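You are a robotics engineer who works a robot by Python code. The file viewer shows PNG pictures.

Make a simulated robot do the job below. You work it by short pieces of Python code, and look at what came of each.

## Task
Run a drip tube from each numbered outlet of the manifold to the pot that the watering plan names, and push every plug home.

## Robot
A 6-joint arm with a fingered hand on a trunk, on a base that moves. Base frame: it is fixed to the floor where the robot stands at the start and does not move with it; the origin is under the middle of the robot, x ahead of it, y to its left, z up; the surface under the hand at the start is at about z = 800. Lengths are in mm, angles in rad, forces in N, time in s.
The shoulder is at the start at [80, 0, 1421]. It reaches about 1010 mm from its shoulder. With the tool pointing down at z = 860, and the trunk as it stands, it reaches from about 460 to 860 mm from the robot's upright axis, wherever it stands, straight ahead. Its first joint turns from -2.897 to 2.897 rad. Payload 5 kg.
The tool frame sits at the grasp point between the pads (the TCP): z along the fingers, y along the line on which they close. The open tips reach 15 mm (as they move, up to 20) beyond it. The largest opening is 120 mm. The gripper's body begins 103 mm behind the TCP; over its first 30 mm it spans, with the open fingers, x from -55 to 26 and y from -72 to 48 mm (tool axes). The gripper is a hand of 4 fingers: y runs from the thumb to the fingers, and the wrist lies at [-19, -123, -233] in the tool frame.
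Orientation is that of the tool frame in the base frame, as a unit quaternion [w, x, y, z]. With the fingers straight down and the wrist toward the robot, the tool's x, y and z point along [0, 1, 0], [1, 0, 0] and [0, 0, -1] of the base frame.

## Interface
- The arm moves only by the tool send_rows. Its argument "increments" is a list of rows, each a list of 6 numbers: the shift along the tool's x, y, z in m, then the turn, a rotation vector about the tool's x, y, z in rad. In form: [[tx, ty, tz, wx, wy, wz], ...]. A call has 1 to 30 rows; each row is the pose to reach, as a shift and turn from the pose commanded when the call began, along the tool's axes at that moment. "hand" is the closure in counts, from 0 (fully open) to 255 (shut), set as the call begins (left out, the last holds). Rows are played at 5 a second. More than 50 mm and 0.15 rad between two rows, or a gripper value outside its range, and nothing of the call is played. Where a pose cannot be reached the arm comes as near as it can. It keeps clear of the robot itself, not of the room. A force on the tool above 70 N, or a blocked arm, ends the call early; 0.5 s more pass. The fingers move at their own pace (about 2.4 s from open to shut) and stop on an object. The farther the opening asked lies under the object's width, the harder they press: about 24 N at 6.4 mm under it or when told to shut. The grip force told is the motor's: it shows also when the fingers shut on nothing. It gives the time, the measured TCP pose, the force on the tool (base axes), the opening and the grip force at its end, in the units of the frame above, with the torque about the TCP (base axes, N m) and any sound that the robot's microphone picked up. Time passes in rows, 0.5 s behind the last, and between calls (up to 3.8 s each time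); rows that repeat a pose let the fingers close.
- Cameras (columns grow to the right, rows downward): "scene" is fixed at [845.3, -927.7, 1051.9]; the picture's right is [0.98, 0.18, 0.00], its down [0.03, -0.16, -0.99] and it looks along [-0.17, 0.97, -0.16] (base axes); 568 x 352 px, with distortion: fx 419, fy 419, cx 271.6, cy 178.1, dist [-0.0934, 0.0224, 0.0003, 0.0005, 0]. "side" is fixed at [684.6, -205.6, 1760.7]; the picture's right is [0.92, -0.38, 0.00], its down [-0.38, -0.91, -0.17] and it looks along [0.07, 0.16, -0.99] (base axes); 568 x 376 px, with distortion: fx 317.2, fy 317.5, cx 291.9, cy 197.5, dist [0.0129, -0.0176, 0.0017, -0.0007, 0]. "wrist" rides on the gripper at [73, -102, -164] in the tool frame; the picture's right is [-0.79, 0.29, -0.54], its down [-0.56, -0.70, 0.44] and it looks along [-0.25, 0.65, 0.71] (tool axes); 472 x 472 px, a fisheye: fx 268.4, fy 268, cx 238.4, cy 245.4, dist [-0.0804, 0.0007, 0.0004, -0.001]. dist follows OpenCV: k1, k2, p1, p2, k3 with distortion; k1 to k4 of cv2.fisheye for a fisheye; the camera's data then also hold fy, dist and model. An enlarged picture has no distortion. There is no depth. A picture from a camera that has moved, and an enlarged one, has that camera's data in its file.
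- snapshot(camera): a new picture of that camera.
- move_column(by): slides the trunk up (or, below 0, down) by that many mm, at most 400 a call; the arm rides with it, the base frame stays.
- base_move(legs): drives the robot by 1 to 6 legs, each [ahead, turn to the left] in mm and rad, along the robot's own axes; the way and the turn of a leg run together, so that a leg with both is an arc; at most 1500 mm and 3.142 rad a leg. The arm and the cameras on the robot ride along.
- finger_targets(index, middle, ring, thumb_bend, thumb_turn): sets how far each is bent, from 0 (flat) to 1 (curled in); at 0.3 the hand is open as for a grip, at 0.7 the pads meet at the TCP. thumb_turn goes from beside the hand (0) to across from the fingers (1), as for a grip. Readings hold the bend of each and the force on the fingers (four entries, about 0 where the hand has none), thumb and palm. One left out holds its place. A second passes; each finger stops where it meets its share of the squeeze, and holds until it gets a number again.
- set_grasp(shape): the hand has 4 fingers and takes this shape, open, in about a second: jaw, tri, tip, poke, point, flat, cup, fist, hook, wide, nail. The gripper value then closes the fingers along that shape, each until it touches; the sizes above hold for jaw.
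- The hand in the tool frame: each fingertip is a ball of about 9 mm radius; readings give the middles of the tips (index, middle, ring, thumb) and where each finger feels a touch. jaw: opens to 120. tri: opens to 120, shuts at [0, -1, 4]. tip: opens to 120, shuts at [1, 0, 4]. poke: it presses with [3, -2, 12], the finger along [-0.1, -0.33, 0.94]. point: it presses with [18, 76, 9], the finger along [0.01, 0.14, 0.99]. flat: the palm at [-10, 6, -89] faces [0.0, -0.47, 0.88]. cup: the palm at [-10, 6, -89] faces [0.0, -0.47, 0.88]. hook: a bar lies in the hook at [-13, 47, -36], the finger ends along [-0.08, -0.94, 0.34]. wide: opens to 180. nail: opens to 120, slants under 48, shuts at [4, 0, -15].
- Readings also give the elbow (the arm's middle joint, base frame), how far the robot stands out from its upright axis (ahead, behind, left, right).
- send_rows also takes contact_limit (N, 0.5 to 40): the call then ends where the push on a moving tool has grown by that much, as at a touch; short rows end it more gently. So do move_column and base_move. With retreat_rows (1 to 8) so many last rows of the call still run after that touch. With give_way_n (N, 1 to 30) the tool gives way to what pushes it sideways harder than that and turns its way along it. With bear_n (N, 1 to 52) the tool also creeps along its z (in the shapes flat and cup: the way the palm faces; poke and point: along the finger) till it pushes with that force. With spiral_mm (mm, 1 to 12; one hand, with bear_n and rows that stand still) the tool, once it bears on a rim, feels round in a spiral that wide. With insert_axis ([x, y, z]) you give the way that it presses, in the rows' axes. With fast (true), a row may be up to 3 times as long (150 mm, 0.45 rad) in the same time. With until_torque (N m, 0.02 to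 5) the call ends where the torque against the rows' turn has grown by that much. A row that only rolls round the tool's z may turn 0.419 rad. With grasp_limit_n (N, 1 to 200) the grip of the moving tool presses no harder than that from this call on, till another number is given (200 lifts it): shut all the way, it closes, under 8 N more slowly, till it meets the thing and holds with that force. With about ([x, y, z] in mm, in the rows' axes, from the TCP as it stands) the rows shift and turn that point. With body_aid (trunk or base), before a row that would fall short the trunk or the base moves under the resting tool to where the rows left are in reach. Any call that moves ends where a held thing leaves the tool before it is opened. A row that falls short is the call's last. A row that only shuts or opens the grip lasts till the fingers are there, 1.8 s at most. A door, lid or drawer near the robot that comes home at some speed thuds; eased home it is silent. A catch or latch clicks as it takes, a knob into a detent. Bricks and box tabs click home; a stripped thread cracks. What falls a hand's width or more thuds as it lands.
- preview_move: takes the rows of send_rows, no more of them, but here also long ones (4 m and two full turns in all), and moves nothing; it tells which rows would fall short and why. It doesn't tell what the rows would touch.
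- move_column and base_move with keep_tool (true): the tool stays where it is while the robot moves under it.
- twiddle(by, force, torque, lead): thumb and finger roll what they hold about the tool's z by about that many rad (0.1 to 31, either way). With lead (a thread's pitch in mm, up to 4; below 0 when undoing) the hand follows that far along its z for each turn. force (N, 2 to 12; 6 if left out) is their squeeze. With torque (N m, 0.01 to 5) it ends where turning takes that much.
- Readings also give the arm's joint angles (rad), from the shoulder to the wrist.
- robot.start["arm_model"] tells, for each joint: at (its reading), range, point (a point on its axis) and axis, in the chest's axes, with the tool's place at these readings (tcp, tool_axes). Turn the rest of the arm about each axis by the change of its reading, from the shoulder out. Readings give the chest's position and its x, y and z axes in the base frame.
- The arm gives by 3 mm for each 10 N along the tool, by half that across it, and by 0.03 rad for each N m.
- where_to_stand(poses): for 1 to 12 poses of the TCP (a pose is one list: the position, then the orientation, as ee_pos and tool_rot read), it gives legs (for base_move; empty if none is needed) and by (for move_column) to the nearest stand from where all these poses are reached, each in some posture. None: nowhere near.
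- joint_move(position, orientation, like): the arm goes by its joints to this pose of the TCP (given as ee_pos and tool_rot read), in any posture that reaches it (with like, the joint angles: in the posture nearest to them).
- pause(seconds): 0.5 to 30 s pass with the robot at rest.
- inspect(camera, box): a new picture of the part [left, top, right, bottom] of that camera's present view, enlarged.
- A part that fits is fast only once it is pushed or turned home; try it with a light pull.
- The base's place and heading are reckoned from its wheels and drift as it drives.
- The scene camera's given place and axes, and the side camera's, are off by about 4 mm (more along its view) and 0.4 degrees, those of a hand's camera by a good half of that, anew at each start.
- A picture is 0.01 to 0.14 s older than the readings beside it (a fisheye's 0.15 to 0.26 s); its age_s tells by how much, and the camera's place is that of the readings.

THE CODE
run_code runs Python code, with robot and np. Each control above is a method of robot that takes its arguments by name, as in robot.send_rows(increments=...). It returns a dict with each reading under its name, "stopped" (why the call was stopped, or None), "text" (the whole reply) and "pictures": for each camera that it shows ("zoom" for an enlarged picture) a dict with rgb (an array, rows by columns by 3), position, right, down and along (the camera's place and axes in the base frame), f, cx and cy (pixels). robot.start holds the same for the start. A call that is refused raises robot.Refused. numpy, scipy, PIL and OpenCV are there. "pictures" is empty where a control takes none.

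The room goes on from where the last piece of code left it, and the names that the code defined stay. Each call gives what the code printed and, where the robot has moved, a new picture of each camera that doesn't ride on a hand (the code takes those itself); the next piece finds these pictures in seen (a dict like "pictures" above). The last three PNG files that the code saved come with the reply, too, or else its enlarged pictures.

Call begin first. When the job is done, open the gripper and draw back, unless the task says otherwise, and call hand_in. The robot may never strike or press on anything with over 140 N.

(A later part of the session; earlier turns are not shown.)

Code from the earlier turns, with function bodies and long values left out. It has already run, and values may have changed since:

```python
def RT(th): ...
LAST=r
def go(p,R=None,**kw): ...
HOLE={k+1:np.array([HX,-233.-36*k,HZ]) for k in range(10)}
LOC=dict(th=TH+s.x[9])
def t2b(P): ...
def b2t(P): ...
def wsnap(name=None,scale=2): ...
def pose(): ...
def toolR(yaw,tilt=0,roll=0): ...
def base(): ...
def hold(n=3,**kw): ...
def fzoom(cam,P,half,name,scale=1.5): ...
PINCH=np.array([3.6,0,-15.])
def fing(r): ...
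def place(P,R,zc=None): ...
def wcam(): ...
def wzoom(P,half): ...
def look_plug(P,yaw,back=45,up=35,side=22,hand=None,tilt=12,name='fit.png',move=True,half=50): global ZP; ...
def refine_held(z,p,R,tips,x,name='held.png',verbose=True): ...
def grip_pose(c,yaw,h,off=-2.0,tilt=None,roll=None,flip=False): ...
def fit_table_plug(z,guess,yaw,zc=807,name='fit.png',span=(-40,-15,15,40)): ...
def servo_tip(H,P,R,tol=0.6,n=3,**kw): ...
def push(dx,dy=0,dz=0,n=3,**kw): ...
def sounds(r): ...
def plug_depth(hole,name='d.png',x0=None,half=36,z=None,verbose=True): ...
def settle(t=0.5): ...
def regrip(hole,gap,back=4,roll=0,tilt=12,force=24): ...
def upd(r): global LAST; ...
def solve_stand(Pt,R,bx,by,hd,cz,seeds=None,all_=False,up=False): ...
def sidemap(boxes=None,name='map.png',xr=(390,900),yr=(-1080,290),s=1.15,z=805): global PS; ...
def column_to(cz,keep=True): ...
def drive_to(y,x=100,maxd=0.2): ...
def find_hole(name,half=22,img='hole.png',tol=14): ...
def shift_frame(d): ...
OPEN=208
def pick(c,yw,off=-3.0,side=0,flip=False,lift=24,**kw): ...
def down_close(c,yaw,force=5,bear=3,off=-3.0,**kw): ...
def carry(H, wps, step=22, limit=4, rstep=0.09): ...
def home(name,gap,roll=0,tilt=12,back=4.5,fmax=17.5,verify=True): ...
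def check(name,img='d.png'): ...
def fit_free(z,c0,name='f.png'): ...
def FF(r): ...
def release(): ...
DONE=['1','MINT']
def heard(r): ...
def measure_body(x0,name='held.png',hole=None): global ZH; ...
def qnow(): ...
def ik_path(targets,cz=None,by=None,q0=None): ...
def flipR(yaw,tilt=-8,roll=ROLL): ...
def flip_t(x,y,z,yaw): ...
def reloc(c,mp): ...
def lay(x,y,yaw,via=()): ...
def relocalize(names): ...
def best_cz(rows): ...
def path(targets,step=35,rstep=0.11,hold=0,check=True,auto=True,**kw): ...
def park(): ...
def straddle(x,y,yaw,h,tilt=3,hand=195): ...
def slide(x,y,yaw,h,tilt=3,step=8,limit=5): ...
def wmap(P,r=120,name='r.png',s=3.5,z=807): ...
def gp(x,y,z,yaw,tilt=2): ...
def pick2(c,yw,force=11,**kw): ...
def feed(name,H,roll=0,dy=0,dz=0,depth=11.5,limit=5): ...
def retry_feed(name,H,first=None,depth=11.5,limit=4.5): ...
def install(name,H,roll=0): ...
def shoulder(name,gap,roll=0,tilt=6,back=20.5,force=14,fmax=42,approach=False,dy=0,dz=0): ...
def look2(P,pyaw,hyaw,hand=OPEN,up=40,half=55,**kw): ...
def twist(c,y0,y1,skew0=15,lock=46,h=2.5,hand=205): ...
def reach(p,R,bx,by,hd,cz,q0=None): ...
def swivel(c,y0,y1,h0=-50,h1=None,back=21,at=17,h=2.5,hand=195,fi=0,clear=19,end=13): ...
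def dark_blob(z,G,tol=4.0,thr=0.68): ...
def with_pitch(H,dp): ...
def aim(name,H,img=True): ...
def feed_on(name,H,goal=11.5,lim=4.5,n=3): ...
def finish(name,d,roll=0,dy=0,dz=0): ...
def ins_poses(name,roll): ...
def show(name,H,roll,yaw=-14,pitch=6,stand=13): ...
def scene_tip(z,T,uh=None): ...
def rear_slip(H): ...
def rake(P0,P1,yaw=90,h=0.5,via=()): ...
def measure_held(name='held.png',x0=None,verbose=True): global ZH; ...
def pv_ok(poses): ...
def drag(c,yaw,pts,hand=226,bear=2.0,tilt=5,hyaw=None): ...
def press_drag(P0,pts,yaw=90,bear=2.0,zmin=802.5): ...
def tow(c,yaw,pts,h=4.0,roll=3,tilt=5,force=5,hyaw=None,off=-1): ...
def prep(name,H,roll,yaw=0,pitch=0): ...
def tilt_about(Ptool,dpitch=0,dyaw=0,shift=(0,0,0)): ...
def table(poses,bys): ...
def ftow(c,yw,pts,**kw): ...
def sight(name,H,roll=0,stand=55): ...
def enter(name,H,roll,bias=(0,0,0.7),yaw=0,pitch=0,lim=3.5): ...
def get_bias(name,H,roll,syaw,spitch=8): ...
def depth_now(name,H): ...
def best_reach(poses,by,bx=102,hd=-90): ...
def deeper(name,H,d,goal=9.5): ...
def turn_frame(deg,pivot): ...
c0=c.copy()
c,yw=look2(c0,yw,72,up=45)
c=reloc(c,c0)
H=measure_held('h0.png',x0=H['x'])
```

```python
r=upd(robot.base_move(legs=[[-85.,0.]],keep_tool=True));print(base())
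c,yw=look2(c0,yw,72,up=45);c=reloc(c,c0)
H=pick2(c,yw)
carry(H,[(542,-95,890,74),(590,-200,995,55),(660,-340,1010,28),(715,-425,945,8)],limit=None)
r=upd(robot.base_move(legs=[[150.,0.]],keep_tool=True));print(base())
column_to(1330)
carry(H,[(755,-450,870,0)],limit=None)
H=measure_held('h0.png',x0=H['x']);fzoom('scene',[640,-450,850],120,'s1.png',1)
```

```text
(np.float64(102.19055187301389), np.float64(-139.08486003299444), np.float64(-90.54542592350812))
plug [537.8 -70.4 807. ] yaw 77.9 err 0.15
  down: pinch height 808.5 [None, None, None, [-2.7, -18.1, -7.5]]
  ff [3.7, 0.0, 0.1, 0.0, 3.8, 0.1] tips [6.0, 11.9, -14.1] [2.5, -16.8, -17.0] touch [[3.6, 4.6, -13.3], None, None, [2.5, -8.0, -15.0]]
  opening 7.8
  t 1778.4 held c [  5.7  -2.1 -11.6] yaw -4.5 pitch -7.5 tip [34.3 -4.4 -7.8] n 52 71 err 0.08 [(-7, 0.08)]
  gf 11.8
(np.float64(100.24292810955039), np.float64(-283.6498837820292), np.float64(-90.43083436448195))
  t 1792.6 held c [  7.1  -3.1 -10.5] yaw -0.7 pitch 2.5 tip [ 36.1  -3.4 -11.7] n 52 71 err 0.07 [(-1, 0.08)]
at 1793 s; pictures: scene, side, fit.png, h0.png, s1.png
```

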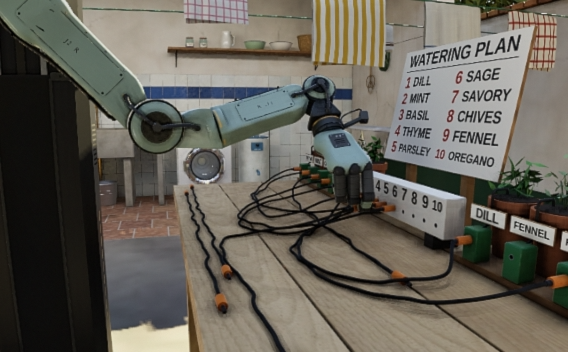

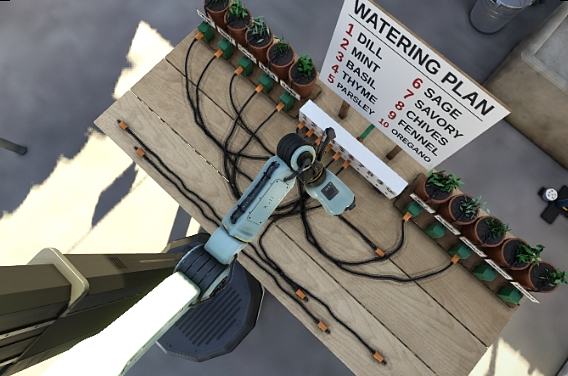

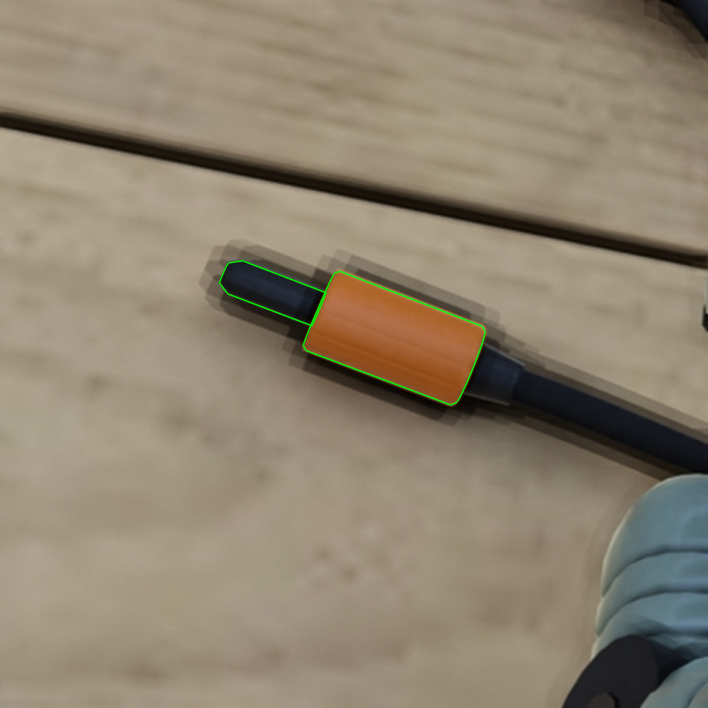

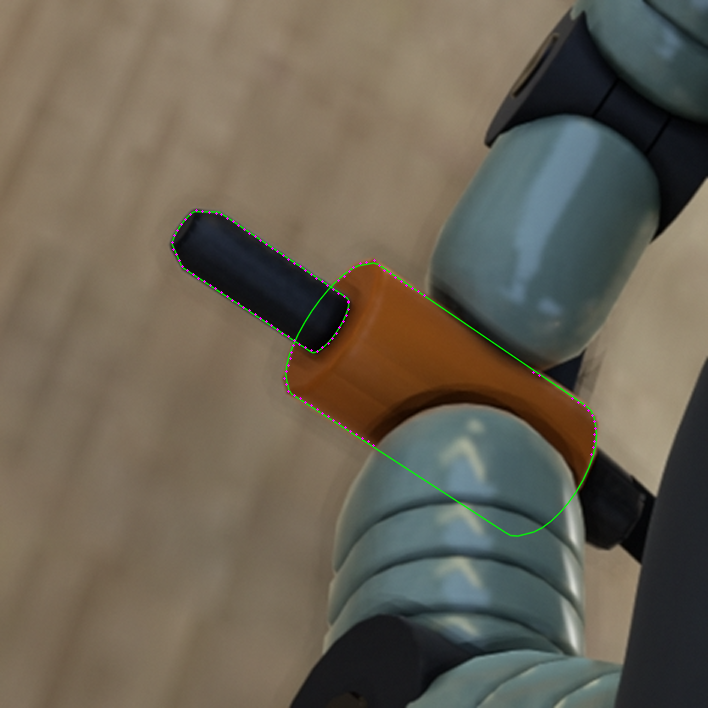

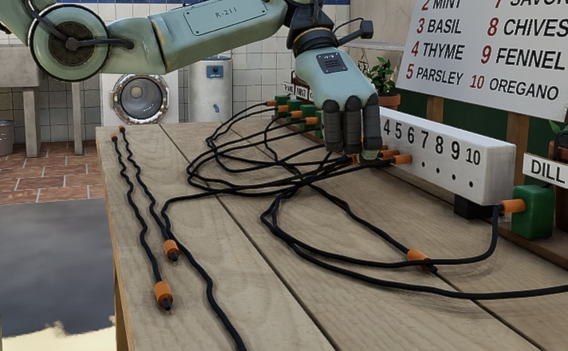

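```python
def repitch(H,x,y,yaw=0,tilt=10):
    go(*grip_pose([x,y],yaw,40,0,tilt=tilt),step=20);go(*grip_pose([x,y],yaw,12,0,tilt=tilt),step=8,contact_limit=3)
    r=go(*grip_pose([x,y],yaw,-3,0,tilt=tilt),step=1.2,contact_limit=2.5);print('  down at %.1f'%(pose()[0]+pose()[1]@PINCH)[2],r.get('touch'))
    hold(2,bear_n=2.5);p,R=pose();go(p+[0,0,12],R,step=4);go(p+[-10,0,45],R,step=14)
    return measure_held('h0.png',x0=np.r_[H['x'][:4],-tilt])
column_to(1255)
H=repitch(H,785,-515)
```

```text
down at 814.0 [[3.9, 4.0, -10.8], None, None, [2.9, -9.4, -12.1]]
  t 1802.9 held c [ 7.  -3.  -9.7] yaw 1.7 pitch -5.4 tip [35.8 -2.2 -6.9] n 52 70 err 0.06 [(-5, 0.06)]
at 1803 s; pictures: scene, side, h0.png
```

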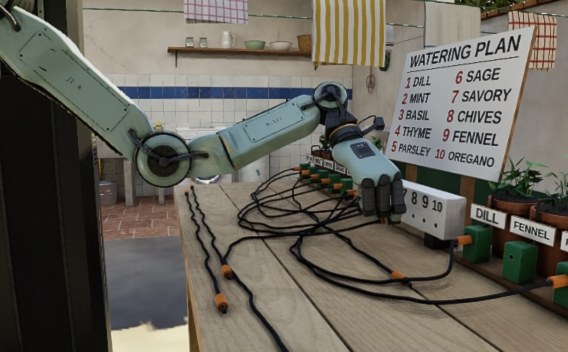

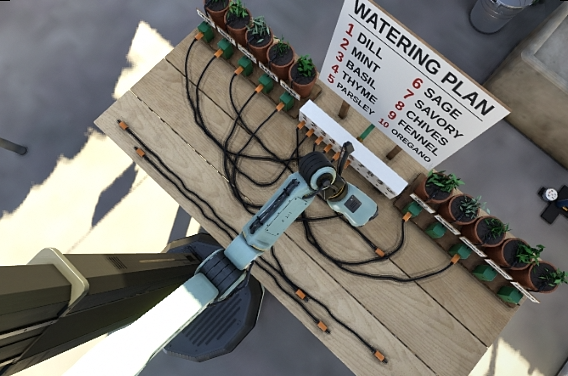

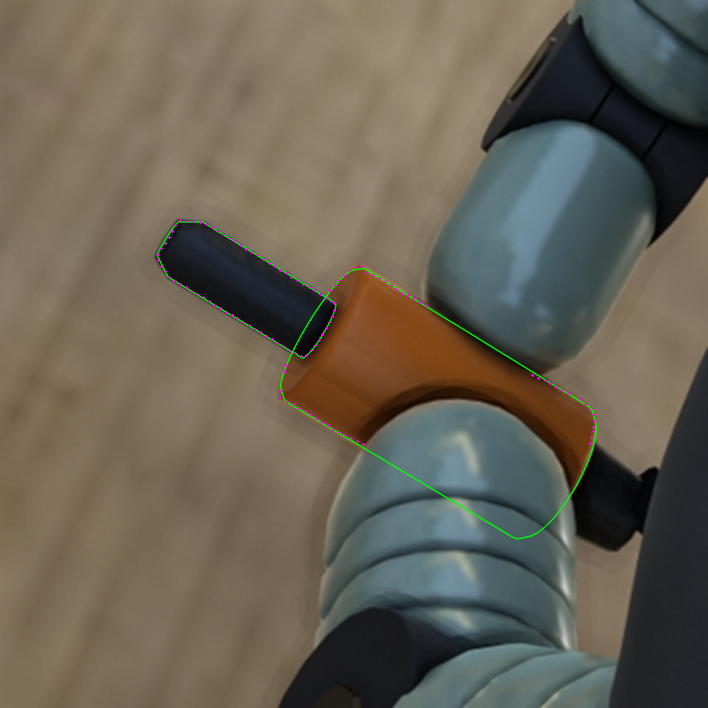

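```python
carry(H,[(760,-480,862,0)],limit=None);print(FF(LAST))
prep(7,H,22,0,1)
P=find_hole(8,half=28,tol=16);shift_frame(P-HOLE[8])
H=sight(7,H,roll=10)
H,b=get_bias(7,H,14,-22,10)
H,d=enter(7,H,22,bias=b,pitch=1,yaw=-1)
if d>3: d=deeper(7,H,d,goal=9.5)
```

```text
[-0.3 -0.3 -0.3]
  trunk 1270 margin 0.27
  hole 8 [4.2 3.5 0. ] size 7.7 ray [0.23, -0.49, -0.84]
  hole 7 [-0.4  1.5  0. ] size 7.5 ray [0.35, -0.34, -0.87]
  hole 7 [ 0.6 -0.2  0. ] size 7.6 ray [0.34, -0.34, -0.88]
  hole 7 [ 0.5 -0.   0. ] size 7.5 ray [0.33, -0.34, -0.88]
  t 1808.7 held c [ 6.5 -3.2 -9.5] yaw -2.0 pitch -4.3 tip [35.4 -4.2 -7.3] n 56 71 err 0.07 [(-4, 0.07)]
  aim: model [-13.1  -0.5   2.4] seen [-13.1  -0.5   2.6] found [False, True, True]
  bias z 2.1
  t 1817.5 held c [ 6.4 -2.8 -9. ] yaw -3.7 pitch -3.3 tip [35.3 -4.7 -7.3] n 56 70 err 0.08 [(-3, 0.08)]
  before: tip [-9.7 -0.3 -0.4]
  stopped
  depth by pose [ 3.8 -1.1 -2.1] slip 0.2 F [-0.9  0.2  0.5] gf 10.9
  depth by pose [ 9.8 -0.3 -2. ] slip 1.1 F [-8.2 -0.2  1.1] gf 10.9
at 1830 s; pictures: scene, side, hole.png, aim.png, h0.png
```

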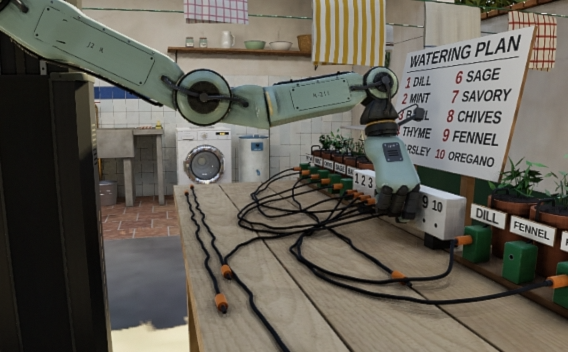

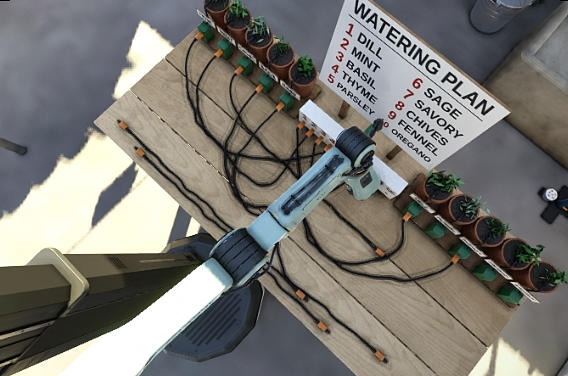

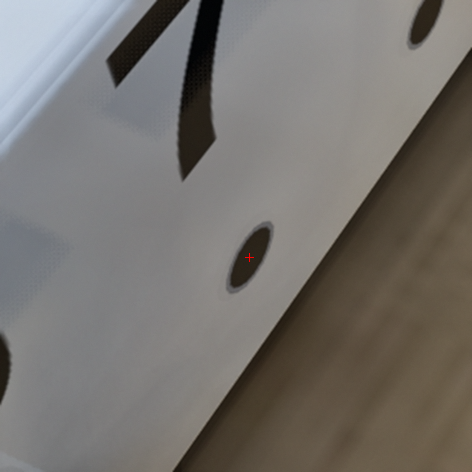

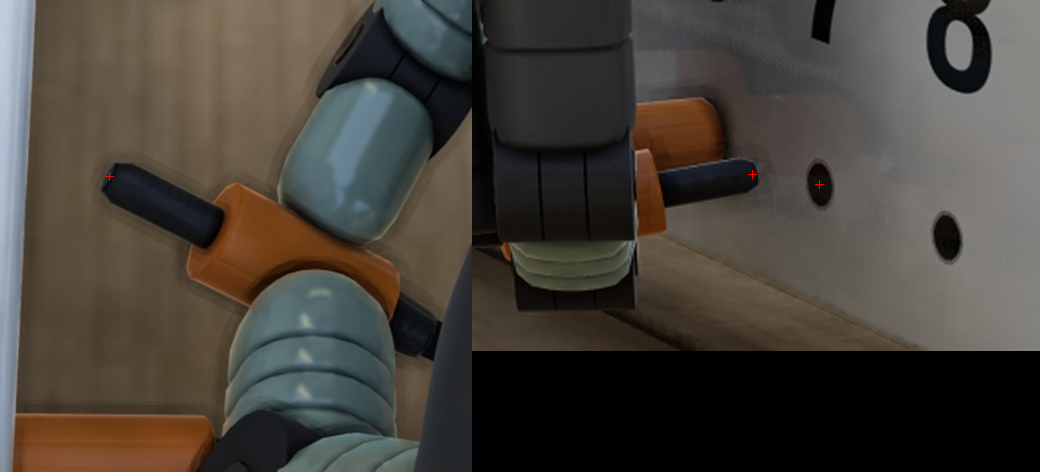

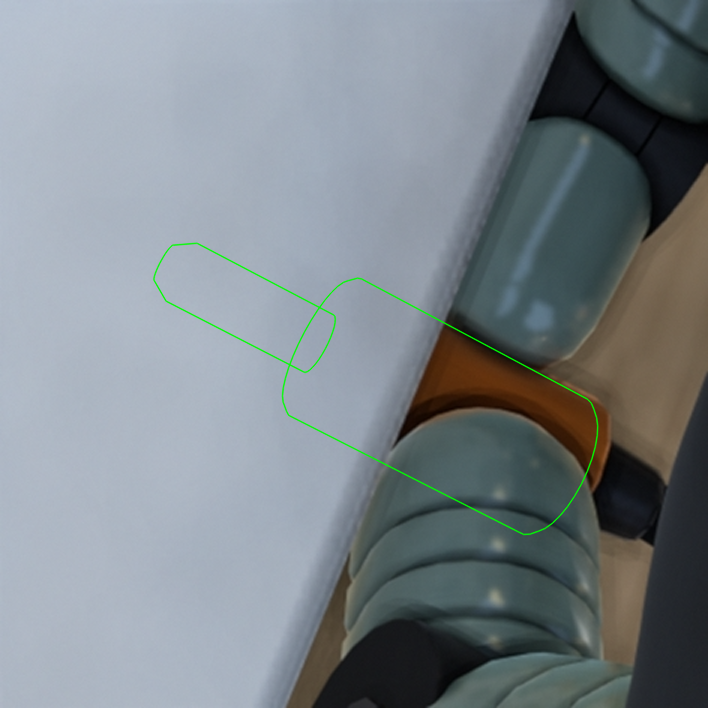

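```python
ok=finish(7,d,24,dy=0,dz=-0.7)
if 7 in DONE: park();M=sidemap()
```

```text
regrip open 0.5 at [ 0.6 -0.8 -0.5] F [-0.5 -0.5  0.2]
   ff [13.6, 0.0, 0.1, 0.0, 10.4, 0.1] [5.4, 8.3, -13.7] [1.5, -11.3, -17.4] [[7.1, 2.6, -12.7], None, None, [4.3, -6.3, -14.3]] F [-10.9  -1.1   0.1]
  >> heard: snap
  push 1.4:6 0.5:9 3.3:11 3.1:13 7.1:11 8.4:12* 8.8:16 lat [-0.6  1.4] snap True
gap 0.7 [-0.5 -0.2  0.1  0.3]
DONE ['1', 'MINT', 'THYME', 2, 'CHIVES', 'BASIL', 3, 4, 'DILL', 5, 'PARSLEY', 'SAGE', 6, 7]
[(719, -661, 90, 265), (503, -842, 89, 285), (472, 190, 90, 310), (472, -569, 90, 255), (450, -672, 90, 280), (448, 85, 88, 311)]
at 1857 s; pictures: scene, side, d.png, map.png
```

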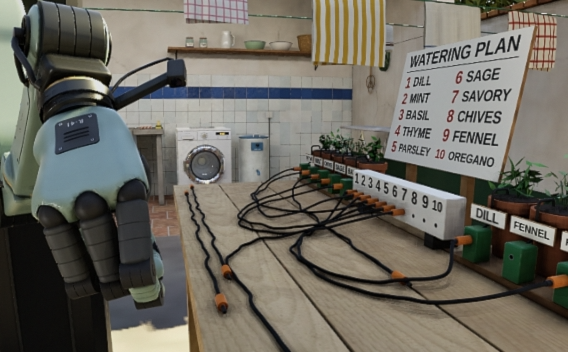

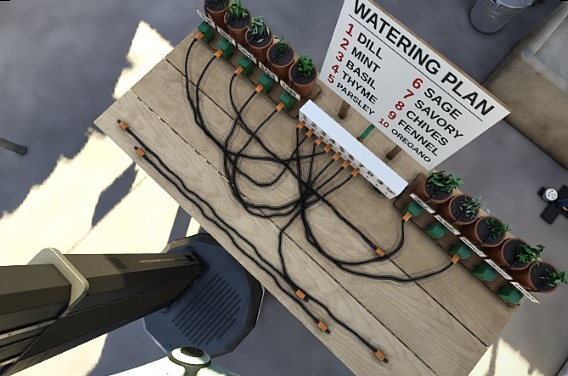

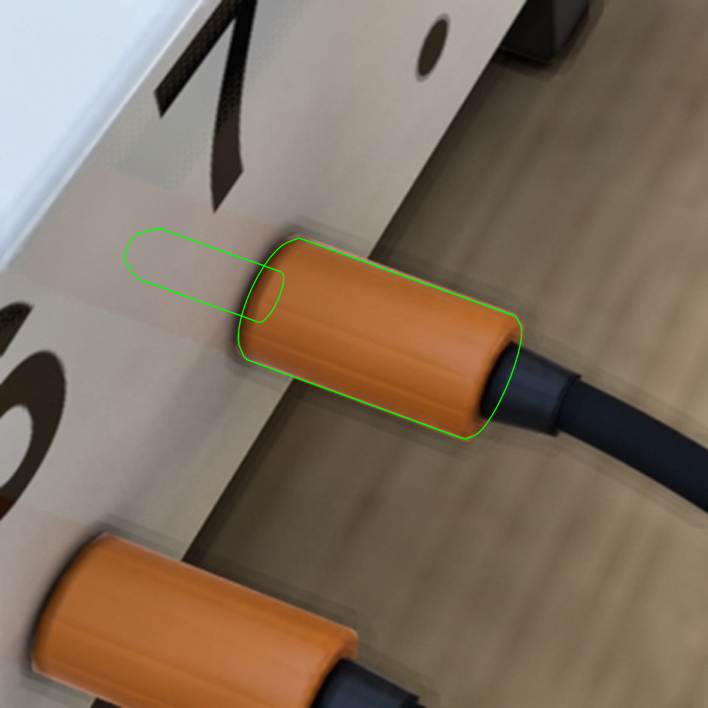

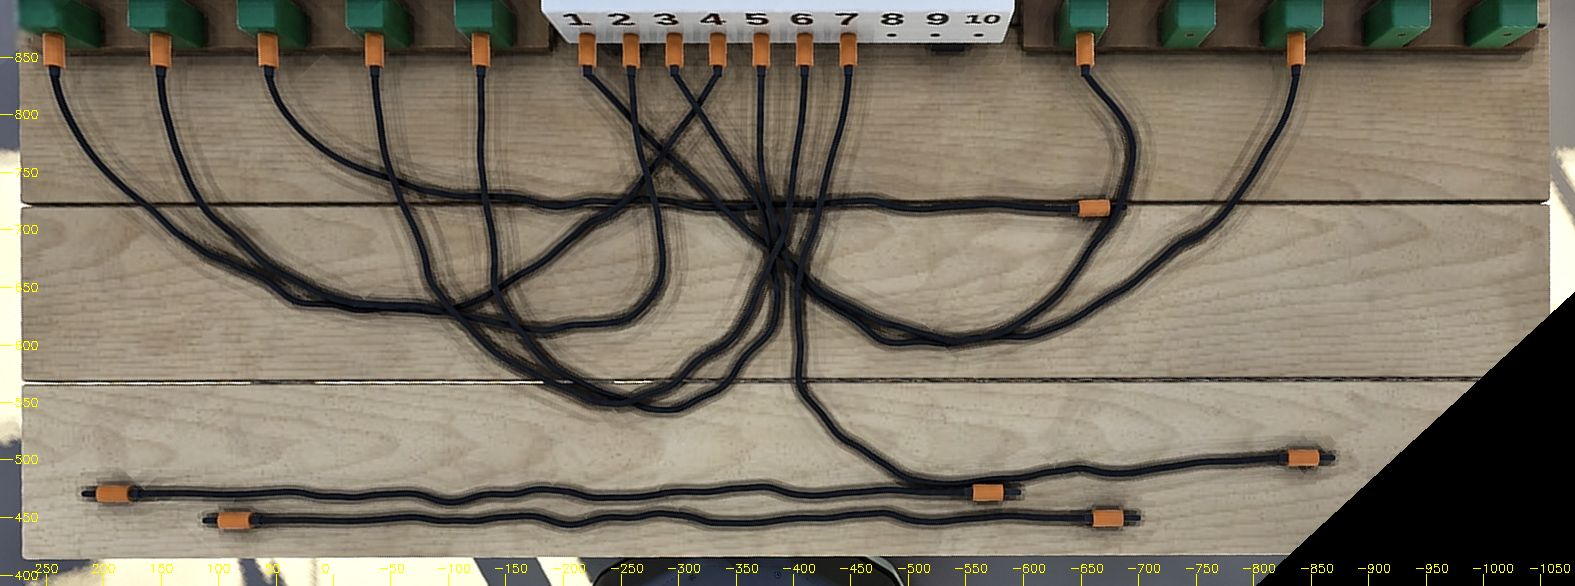

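```python
path([(np.array([560,-640,900.]),toolR(45,12))],step=45,rstep=0.13);column_to(1360)
c,yw=look2((719,-661),-90,85,up=50)
go([690,-655,862],toolR(88,12));wmap((715,-620),r=70,s=4,z=804)
```

```text
plug [ 718.6 -661.4  807. ] yaw -88.3 err 0.14
at 1864 s; pictures: scene, side, fit.png, r.png
```

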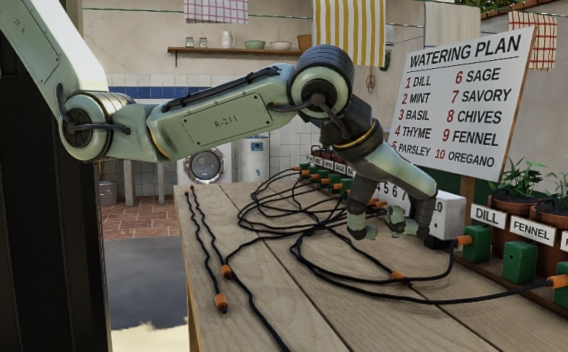

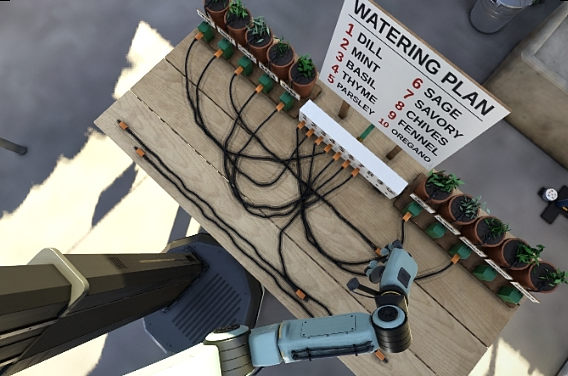

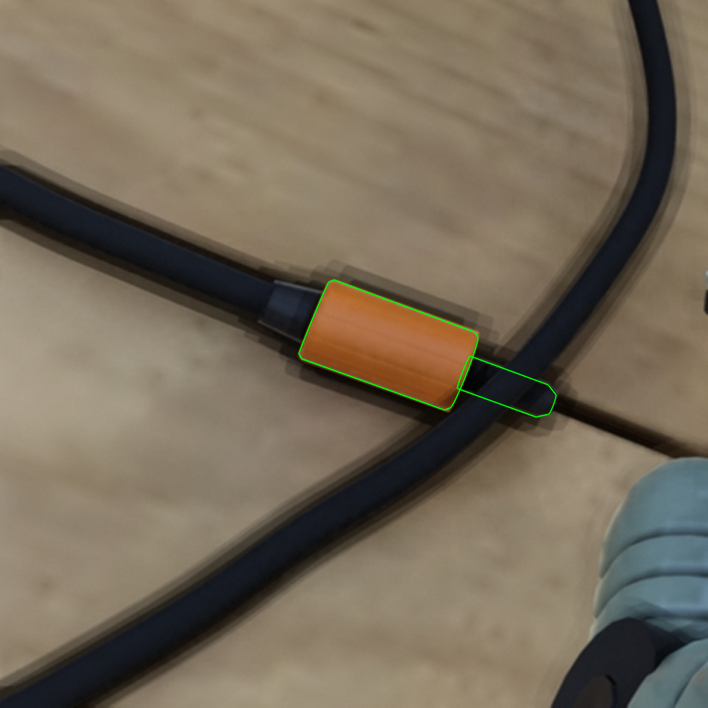

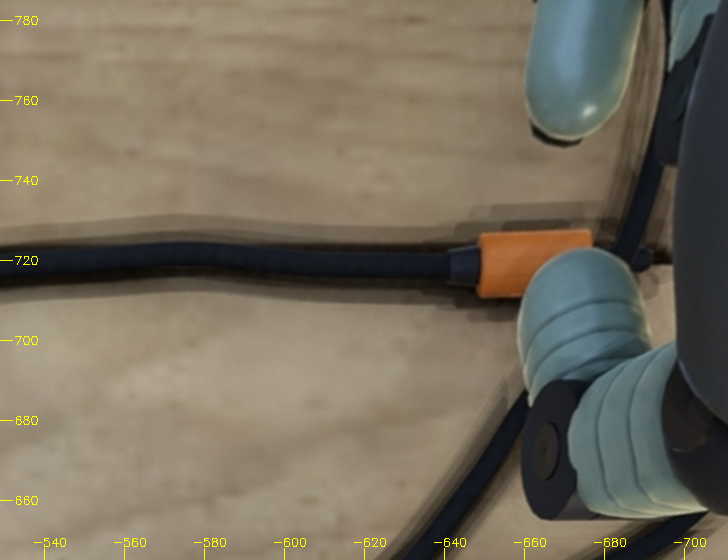

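```python
ct=np.array([718.5,-619,807.])
go(*grip_pose(ct,91,24,0,tilt=3),hand=OPEN,step=20)
r=down_close(ct,91,off=0,force=6,tilt=3);fing(r);print(r['opening'])
r=path([grip_pose(P[:2],P[2],P[3],0,tilt=3) for P in [(718.5,-617,91,3),(712,-585,100,4),(690,-545,130,4),(672,-525,155,4)]],step=6,rstep=0.06,contact_limit=5);print(FF(r),r['stopped'])
settle(0.5);fzoom('side',[700,-540,805],40,'s1.png',1)
hold(4,hand=OPEN);p,R=pose();go(p+[0,0,10],R,step=4);go(p+[0,0,45],R,step=14)
go([660,-545,865],toolR(20,12),rstep=0.13);wmap((700,-540),r=100,s=3.2,z=805)
```

```text
down: pinch height 808.9 [None, None, None, [0.3, -18.1, -6.9]]
  ff [0.6, 0.0, 0.0, 0.0, 1.9, 0.0] tips [6.4, 7.3, -15.0] [3.5, -12.8, -16.5] touch [[6.4, 3.6, -6.1], None, None, [-0.5, -9.6, -7.1]]
0.6
[ 0.4 -0.   0.3] None
at 1887 s; pictures: scene, side, s1.png, r.png
```

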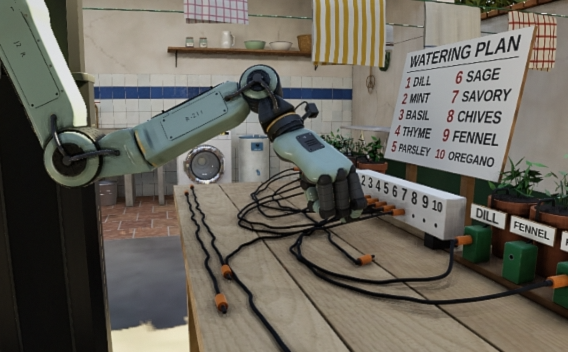

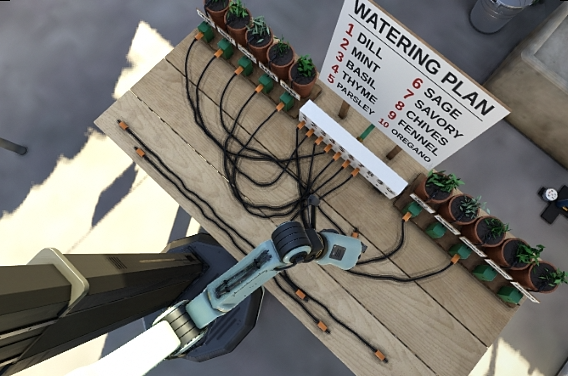

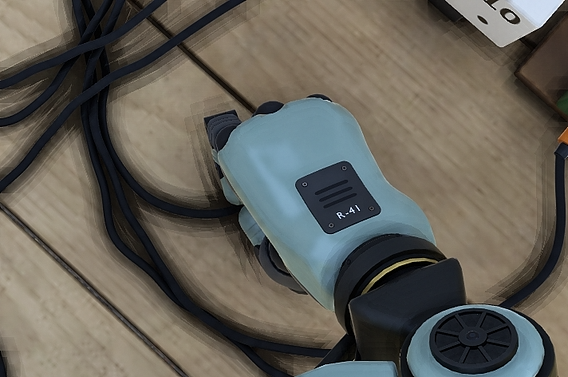

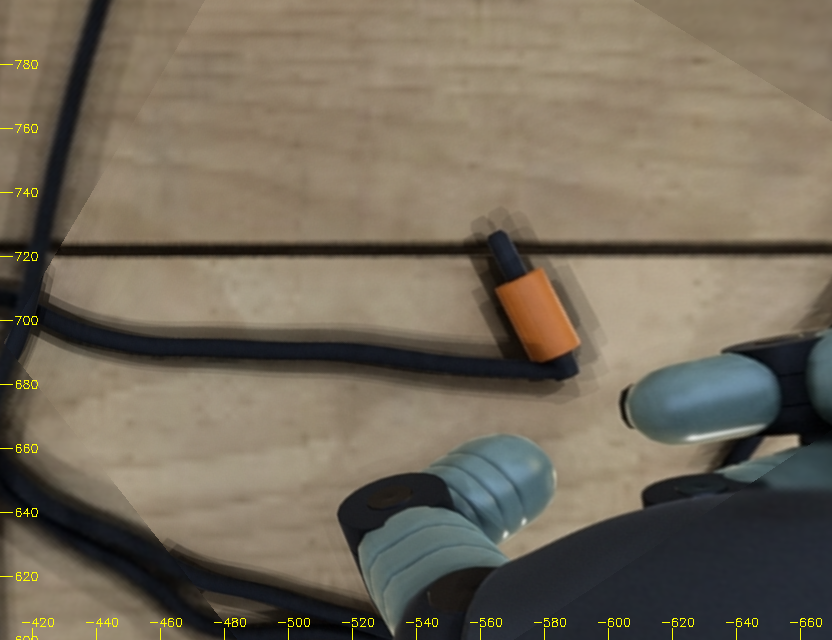

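```python
c,yw,e=look_plug((701,-578),26,move=False);print(c,yw)
c1=swivel(c,yw,-15,h0=-8,h1=-20,back=21,at=11,h=2,fi=3,clear=19.5,end=15)
c,yw=look2(c1,-15,-10)
```

```text
[ 700.7 -576.3  807. ] 26.524738107886023
  down at [ 697.9 -579.1  812.2] False None
  swivelled [-0.5 -0.2  0.6] None
plug [ 703.3 -588.3  807. ] yaw -12.1 err 0.13
at 1898 s; pictures: scene, side, z1.png, fit.png
```

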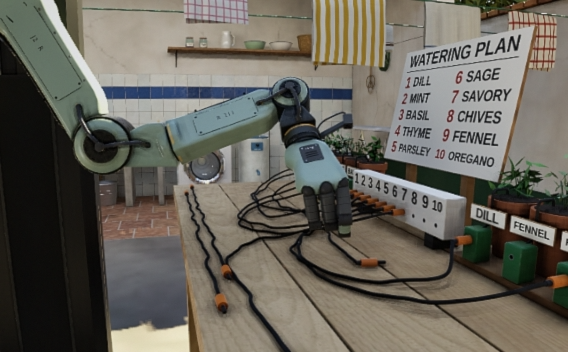

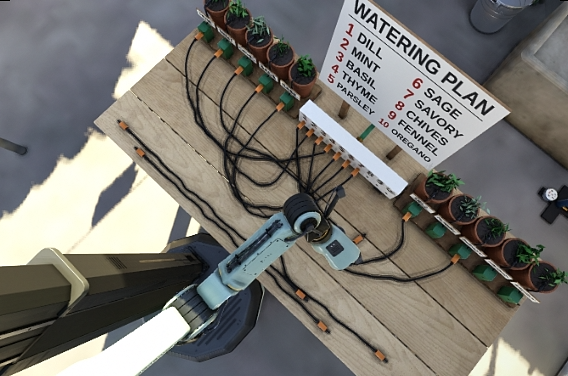

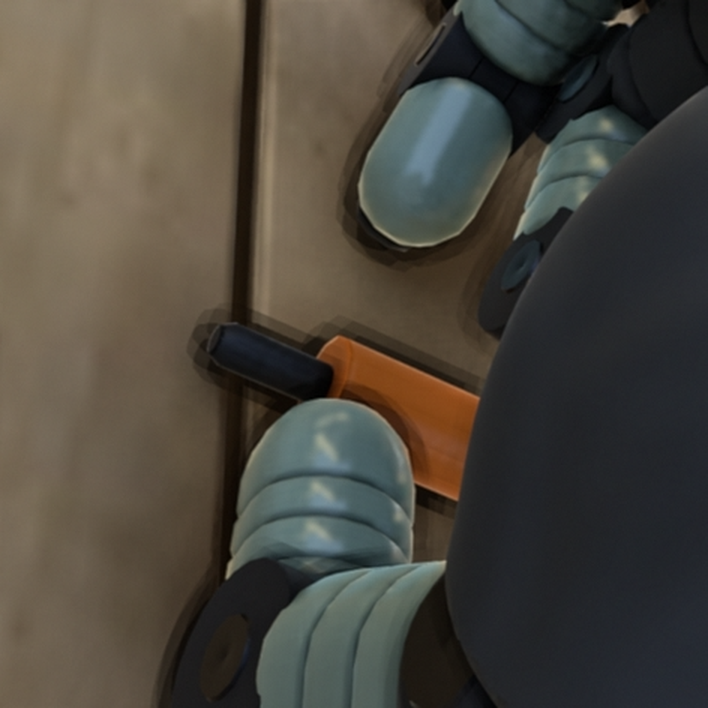

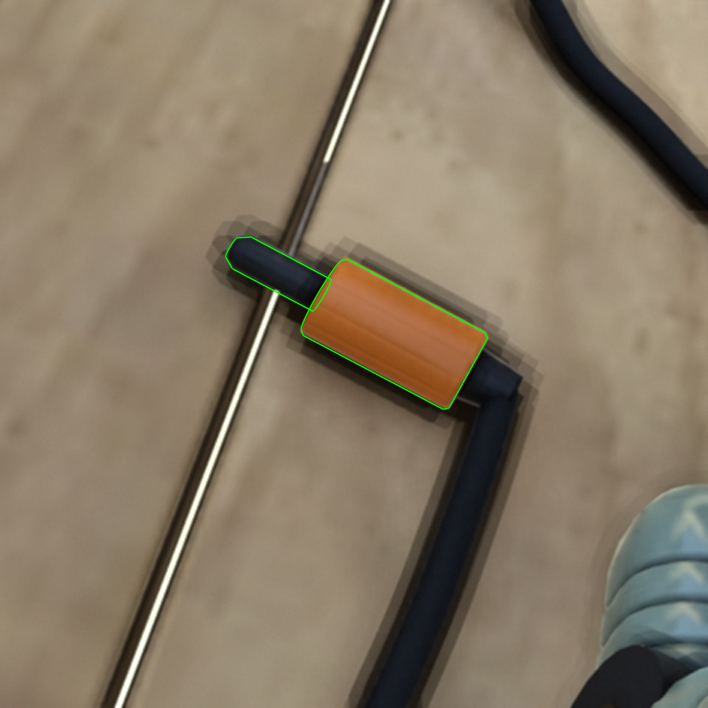

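```python
H=pick2(c,yw,off=-1.5)
carry(H,[(745,-575,848,-5),(775,-530,858,0),(768,-495,858,0)],limit=None)
H=measure_held('h0.png',x0=H['x']);fzoom('scene',[740,-470,840],70,'s1.png',1)
```

```text
down: pinch height 808.3 [None, None, None, [-2.4, -15.3, -7.2]]
  ff [4.1, 0.0, 0.0, 0.1, 3.9, 0.1] tips [5.6, 10.9, -14.0] [3.2, -17.3, -17.3] touch [[4.0, 3.5, -14.2], None, None, [4.1, -10.2, -13.4]]
  opening 7.4
  t 1907.4 held c [  4.9  -2.4 -11.6] yaw -5.7 pitch -8.1 tip [33.5 -5.3 -7.6] n 52 68 err 0.11 [(-8, 0.11), (-8, 0.11), (-8, 0.11), (-8, 0.11), (-28, 0.14)]
  gf 11.6
  t 1909.5 held c [  5.2  -3.1 -12.3] yaw -7.5 pitch -7.7 tip [33.7 -6.8 -8.5] n 53 71 err 0.07 [(-8, 0.07)]
at 1909 s; pictures: scene, side, h0.png, s1.png
```

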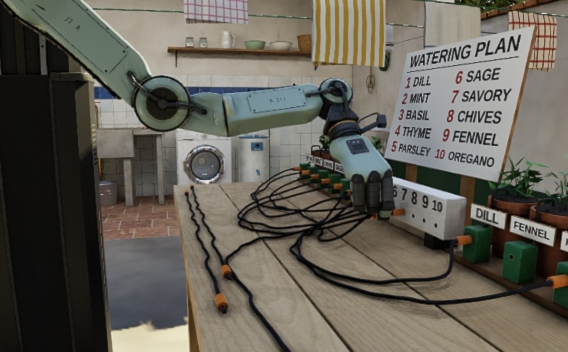

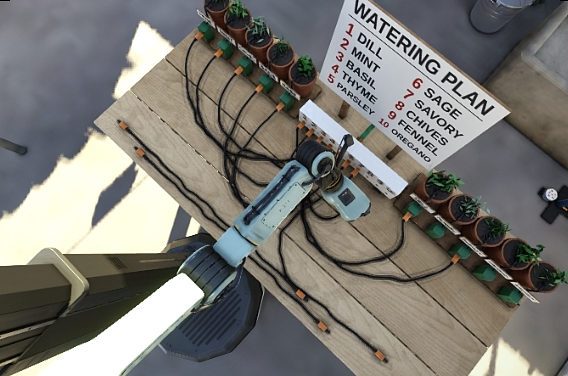

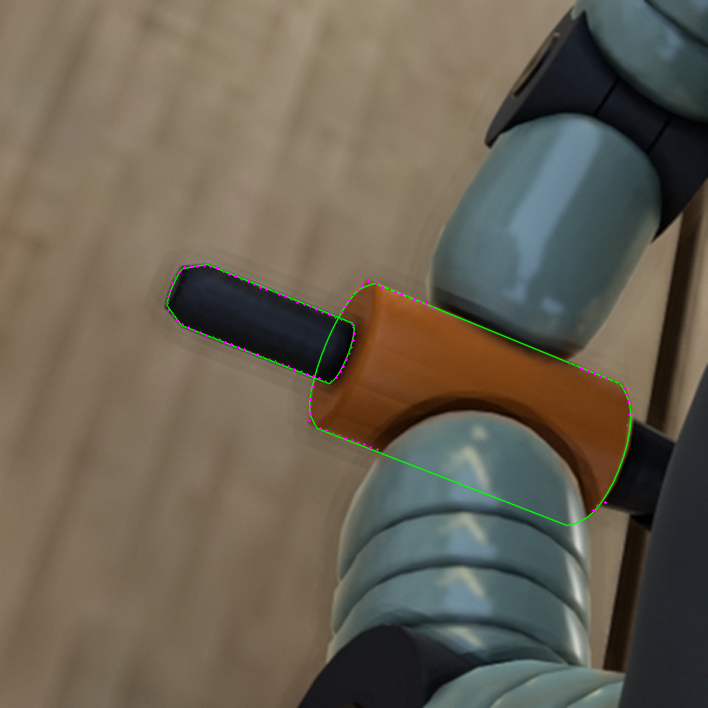

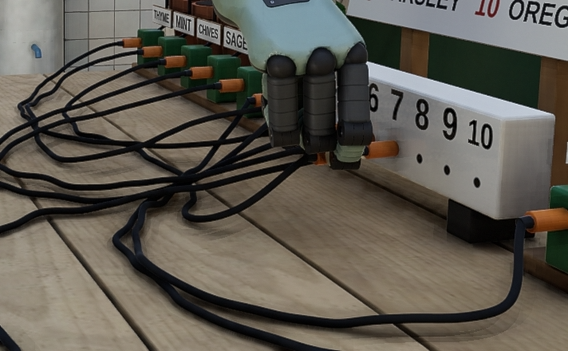

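```python
m=prep(8,H,22,1,1)
if m<0.15:
    r=upd(robot.base_move(legs=[[70.,0.]],keep_tool=True));prep(8,H,22,1,1)
H=sight(8,H,roll=10)
H,b=get_bias(8,H,14,-15,8)
H,d=enter(8,H,22,bias=b,pitch=0.5,yaw=1)
if d>3: d=deeper(8,H,d,goal=9.5)
```

```text
trunk 1240 margin 0.24
  hole 8 [-0.4 -0.1  0. ] size 7.5 ray [0.31, -0.3, -0.9]
  hole 8 [-1.   0.7  0. ] size 7.5 ray [0.3, -0.31, -0.9]
  hole 8 [-0.7  0.5  0. ] size 7.5 ray [0.28, -0.31, -0.91]
  t 1915.7 held c [  4.9  -2.7 -11.6] yaw -7.0 pitch -8.3 tip [33.4 -6.2 -7.4] n 53 71 err 0.09 [(-8, 0.09), (-8, 0.09), (-8, 0.09), (-8, 0.09), (-26, 0.17)]
  aim: model [-16.8   3.3  -1. ] seen [-16.5   3.8   1.2] found [False, True, True]
  bias z 2.2
  t 1924.2 held c [  4.8  -2.6 -10.6] yaw -10.7 pitch -7.2 tip [33.  -7.9 -7. ] n 52 71 err 0.10 [(-7, 0.1), (-7, 0.1), (-7, 0.1), (-7, 0.1), (-7, 0.1)]
  before: tip [-9.6 -1.1  0.5]
  stopped
  depth by pose [ 4.7 -1.1 -2.5] slip 0.3 F [-1.4 -0.8  0.2] gf 11.3
  depth by pose [10.2 -0.7 -0.7] slip 1.1 F [-6.3 -0.3  1. ] gf 10.7
at 1936 s; pictures: scene, side, hole.png, aim.png, h0.png
```

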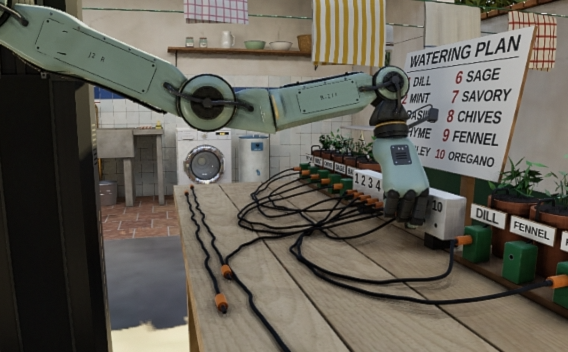

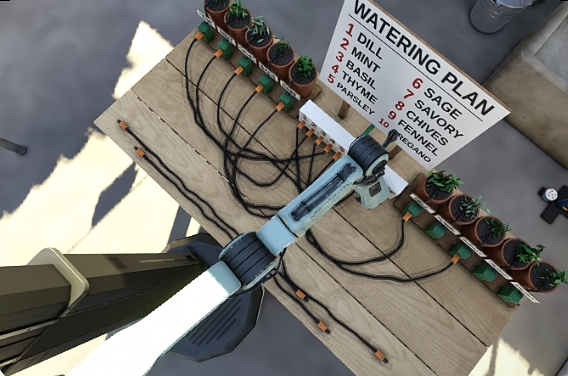

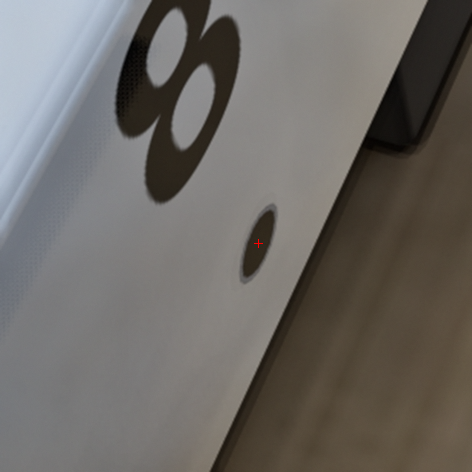

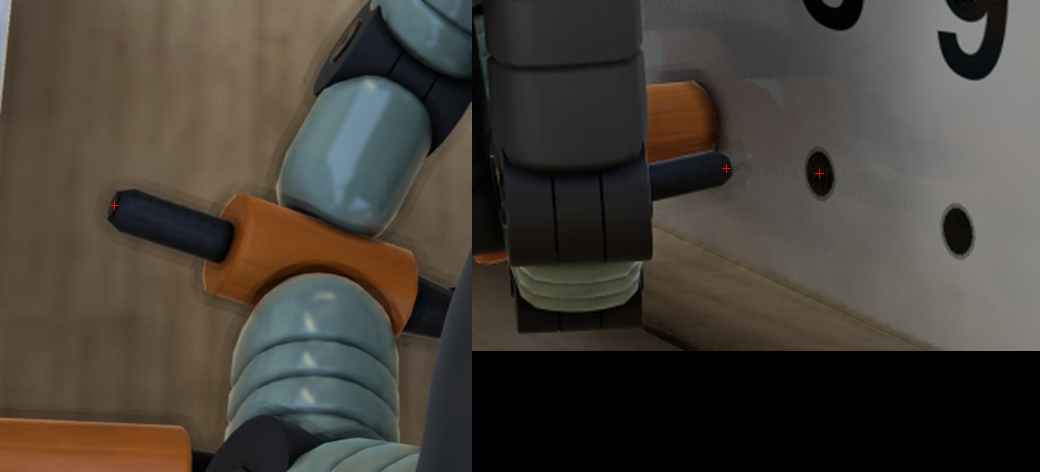

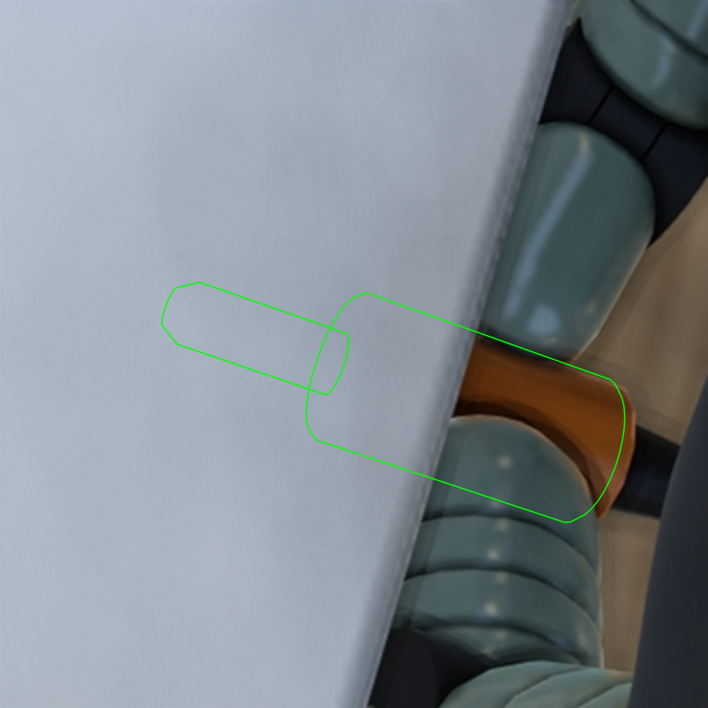

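```python
ok=finish(8,d,24,dy=0,dz=-0.7)
if 8 in DONE: park();M=sidemap()
```

```text
regrip open 0.8 at [ 1.6 -0.2 -0.5] F [-0.8 -0.3 -0.1]
  >> heard: snap
   ff [12.3, 0.0, 0.0, 0.0, 10.4, 0.0] [5.3, 8.0, -13.7] [0.8, -12.0, -16.9] [[5.3, 1.9, -15.0], None, None, [2.9, -5.5, -15.6]] F [-8.5 -0.3  0.1]
  push 0.9:5 1.9:8 2.4:10 3.0:12 7.8:8* 7.2:12 7.7:16 lat [-0.5 -0.1] snap True
gap -0.4 [-2.   0.2  1.2 -0.1]
DONE ['1', 'MINT', 'THYME', 2, 'CHIVES', 'BASIL', 3, 4, 'DILL', 5, 'PARSLEY', 'SAGE', 6, 7, 8]
[(503, -842, 89, 280), (472, 190, 91, 311), (472, -569, 89, 257), (450, -672, 90, 282), (448, 85, 89, 310)]
at 1963 s; pictures: scene, side, d.png, map.png
```

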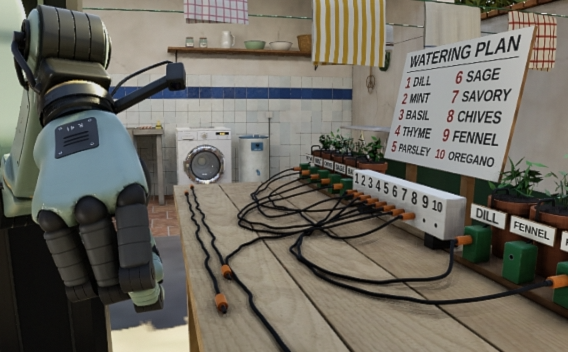

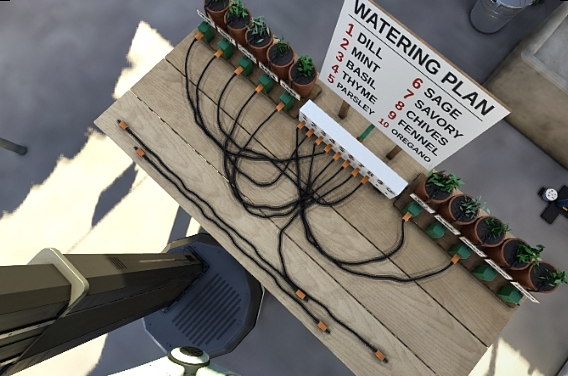

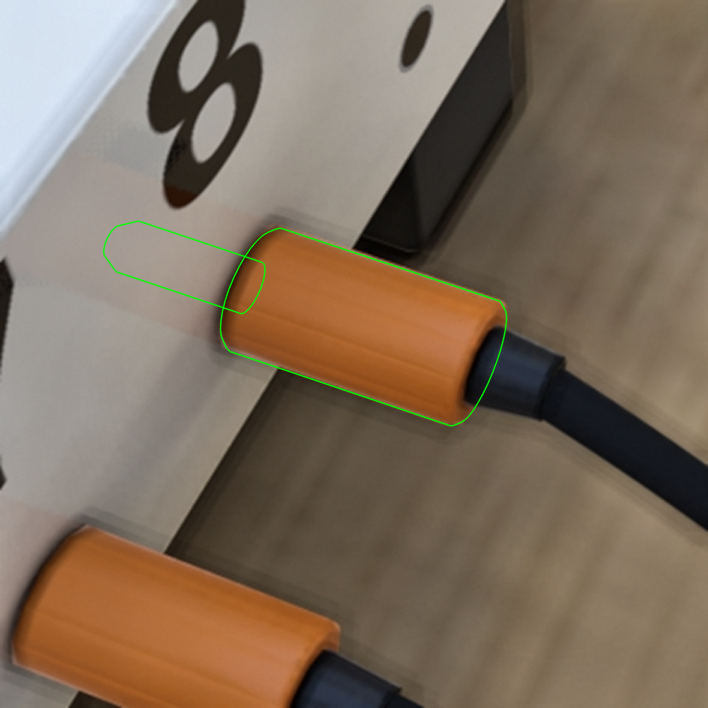

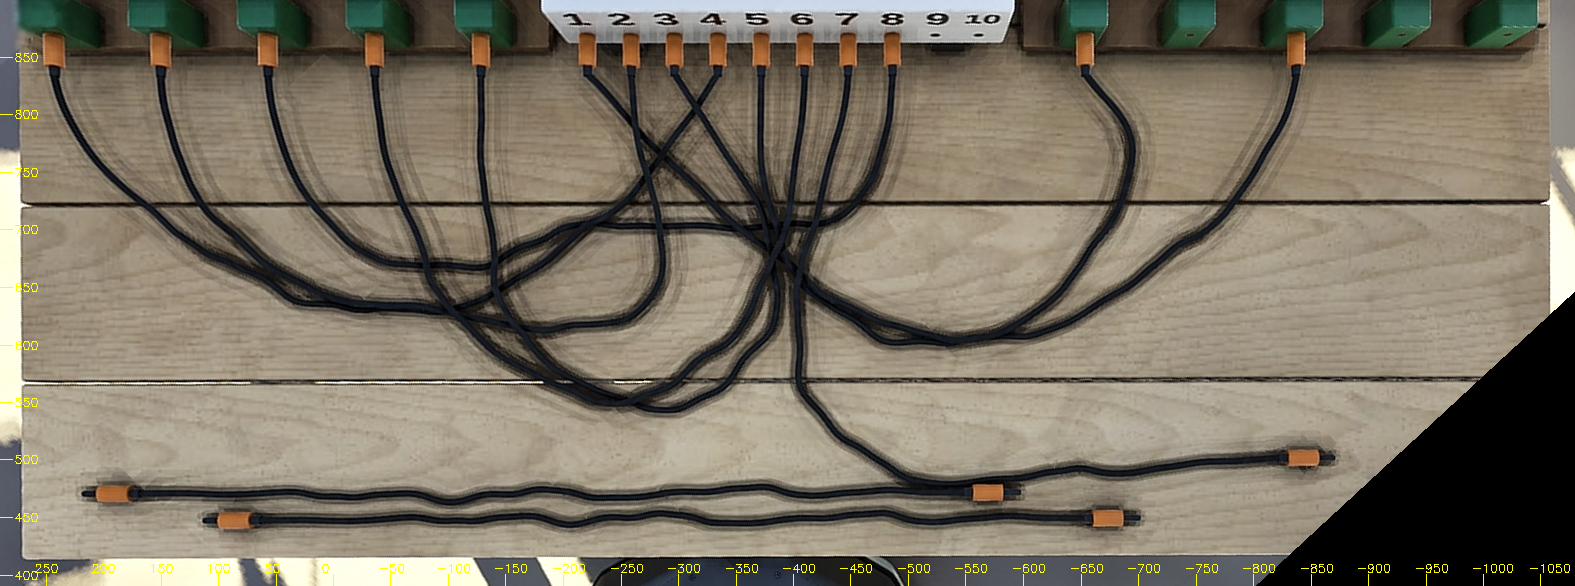

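```python
drive_to(-670)
path([(np.array([600,-930,900.]),toolR(25,15)),(HOLE['OREGANO']+[-85,-10,40],toolR(0,25))],step=45,rstep=0.13);settle(0.7)
P=find_hole('OREGANO',half=32,tol=22);shift_frame(P-HOLE['OREGANO']);P=find_hole('SAVORY',tol=8);print(base(),b2t(LAST['elbow']))
wsnap('w.png')
go([640,-900,905.],toolR(45,12));column_to(1430)
c,yw=look2((503,-842),-90,80,up=45);print(b2t(LAST['elbow']))
```

```text
base [  98.7 -665.1  -90.4]
  hole OREGANO [ 2.5 18.2  0. ] size 8.0 ray [0.37, -0.29, -0.88]
  hole SAVORY [0.4 1.5 0. ] size 6.9 ray [0.32, -0.56, -0.77]
(np.float64(96.26657047723343), np.float64(-683.2182634436704), np.float64(-90.43083436448195)) [ 324.3 -787.1  981.1]
plug [ 499.9 -850.8  807. ] yaw -90.1 err 0.13
[  58.  -738.7 1021.7]
at 1976 s; pictures: scene, side, hole.png, w.png, fit.png
```

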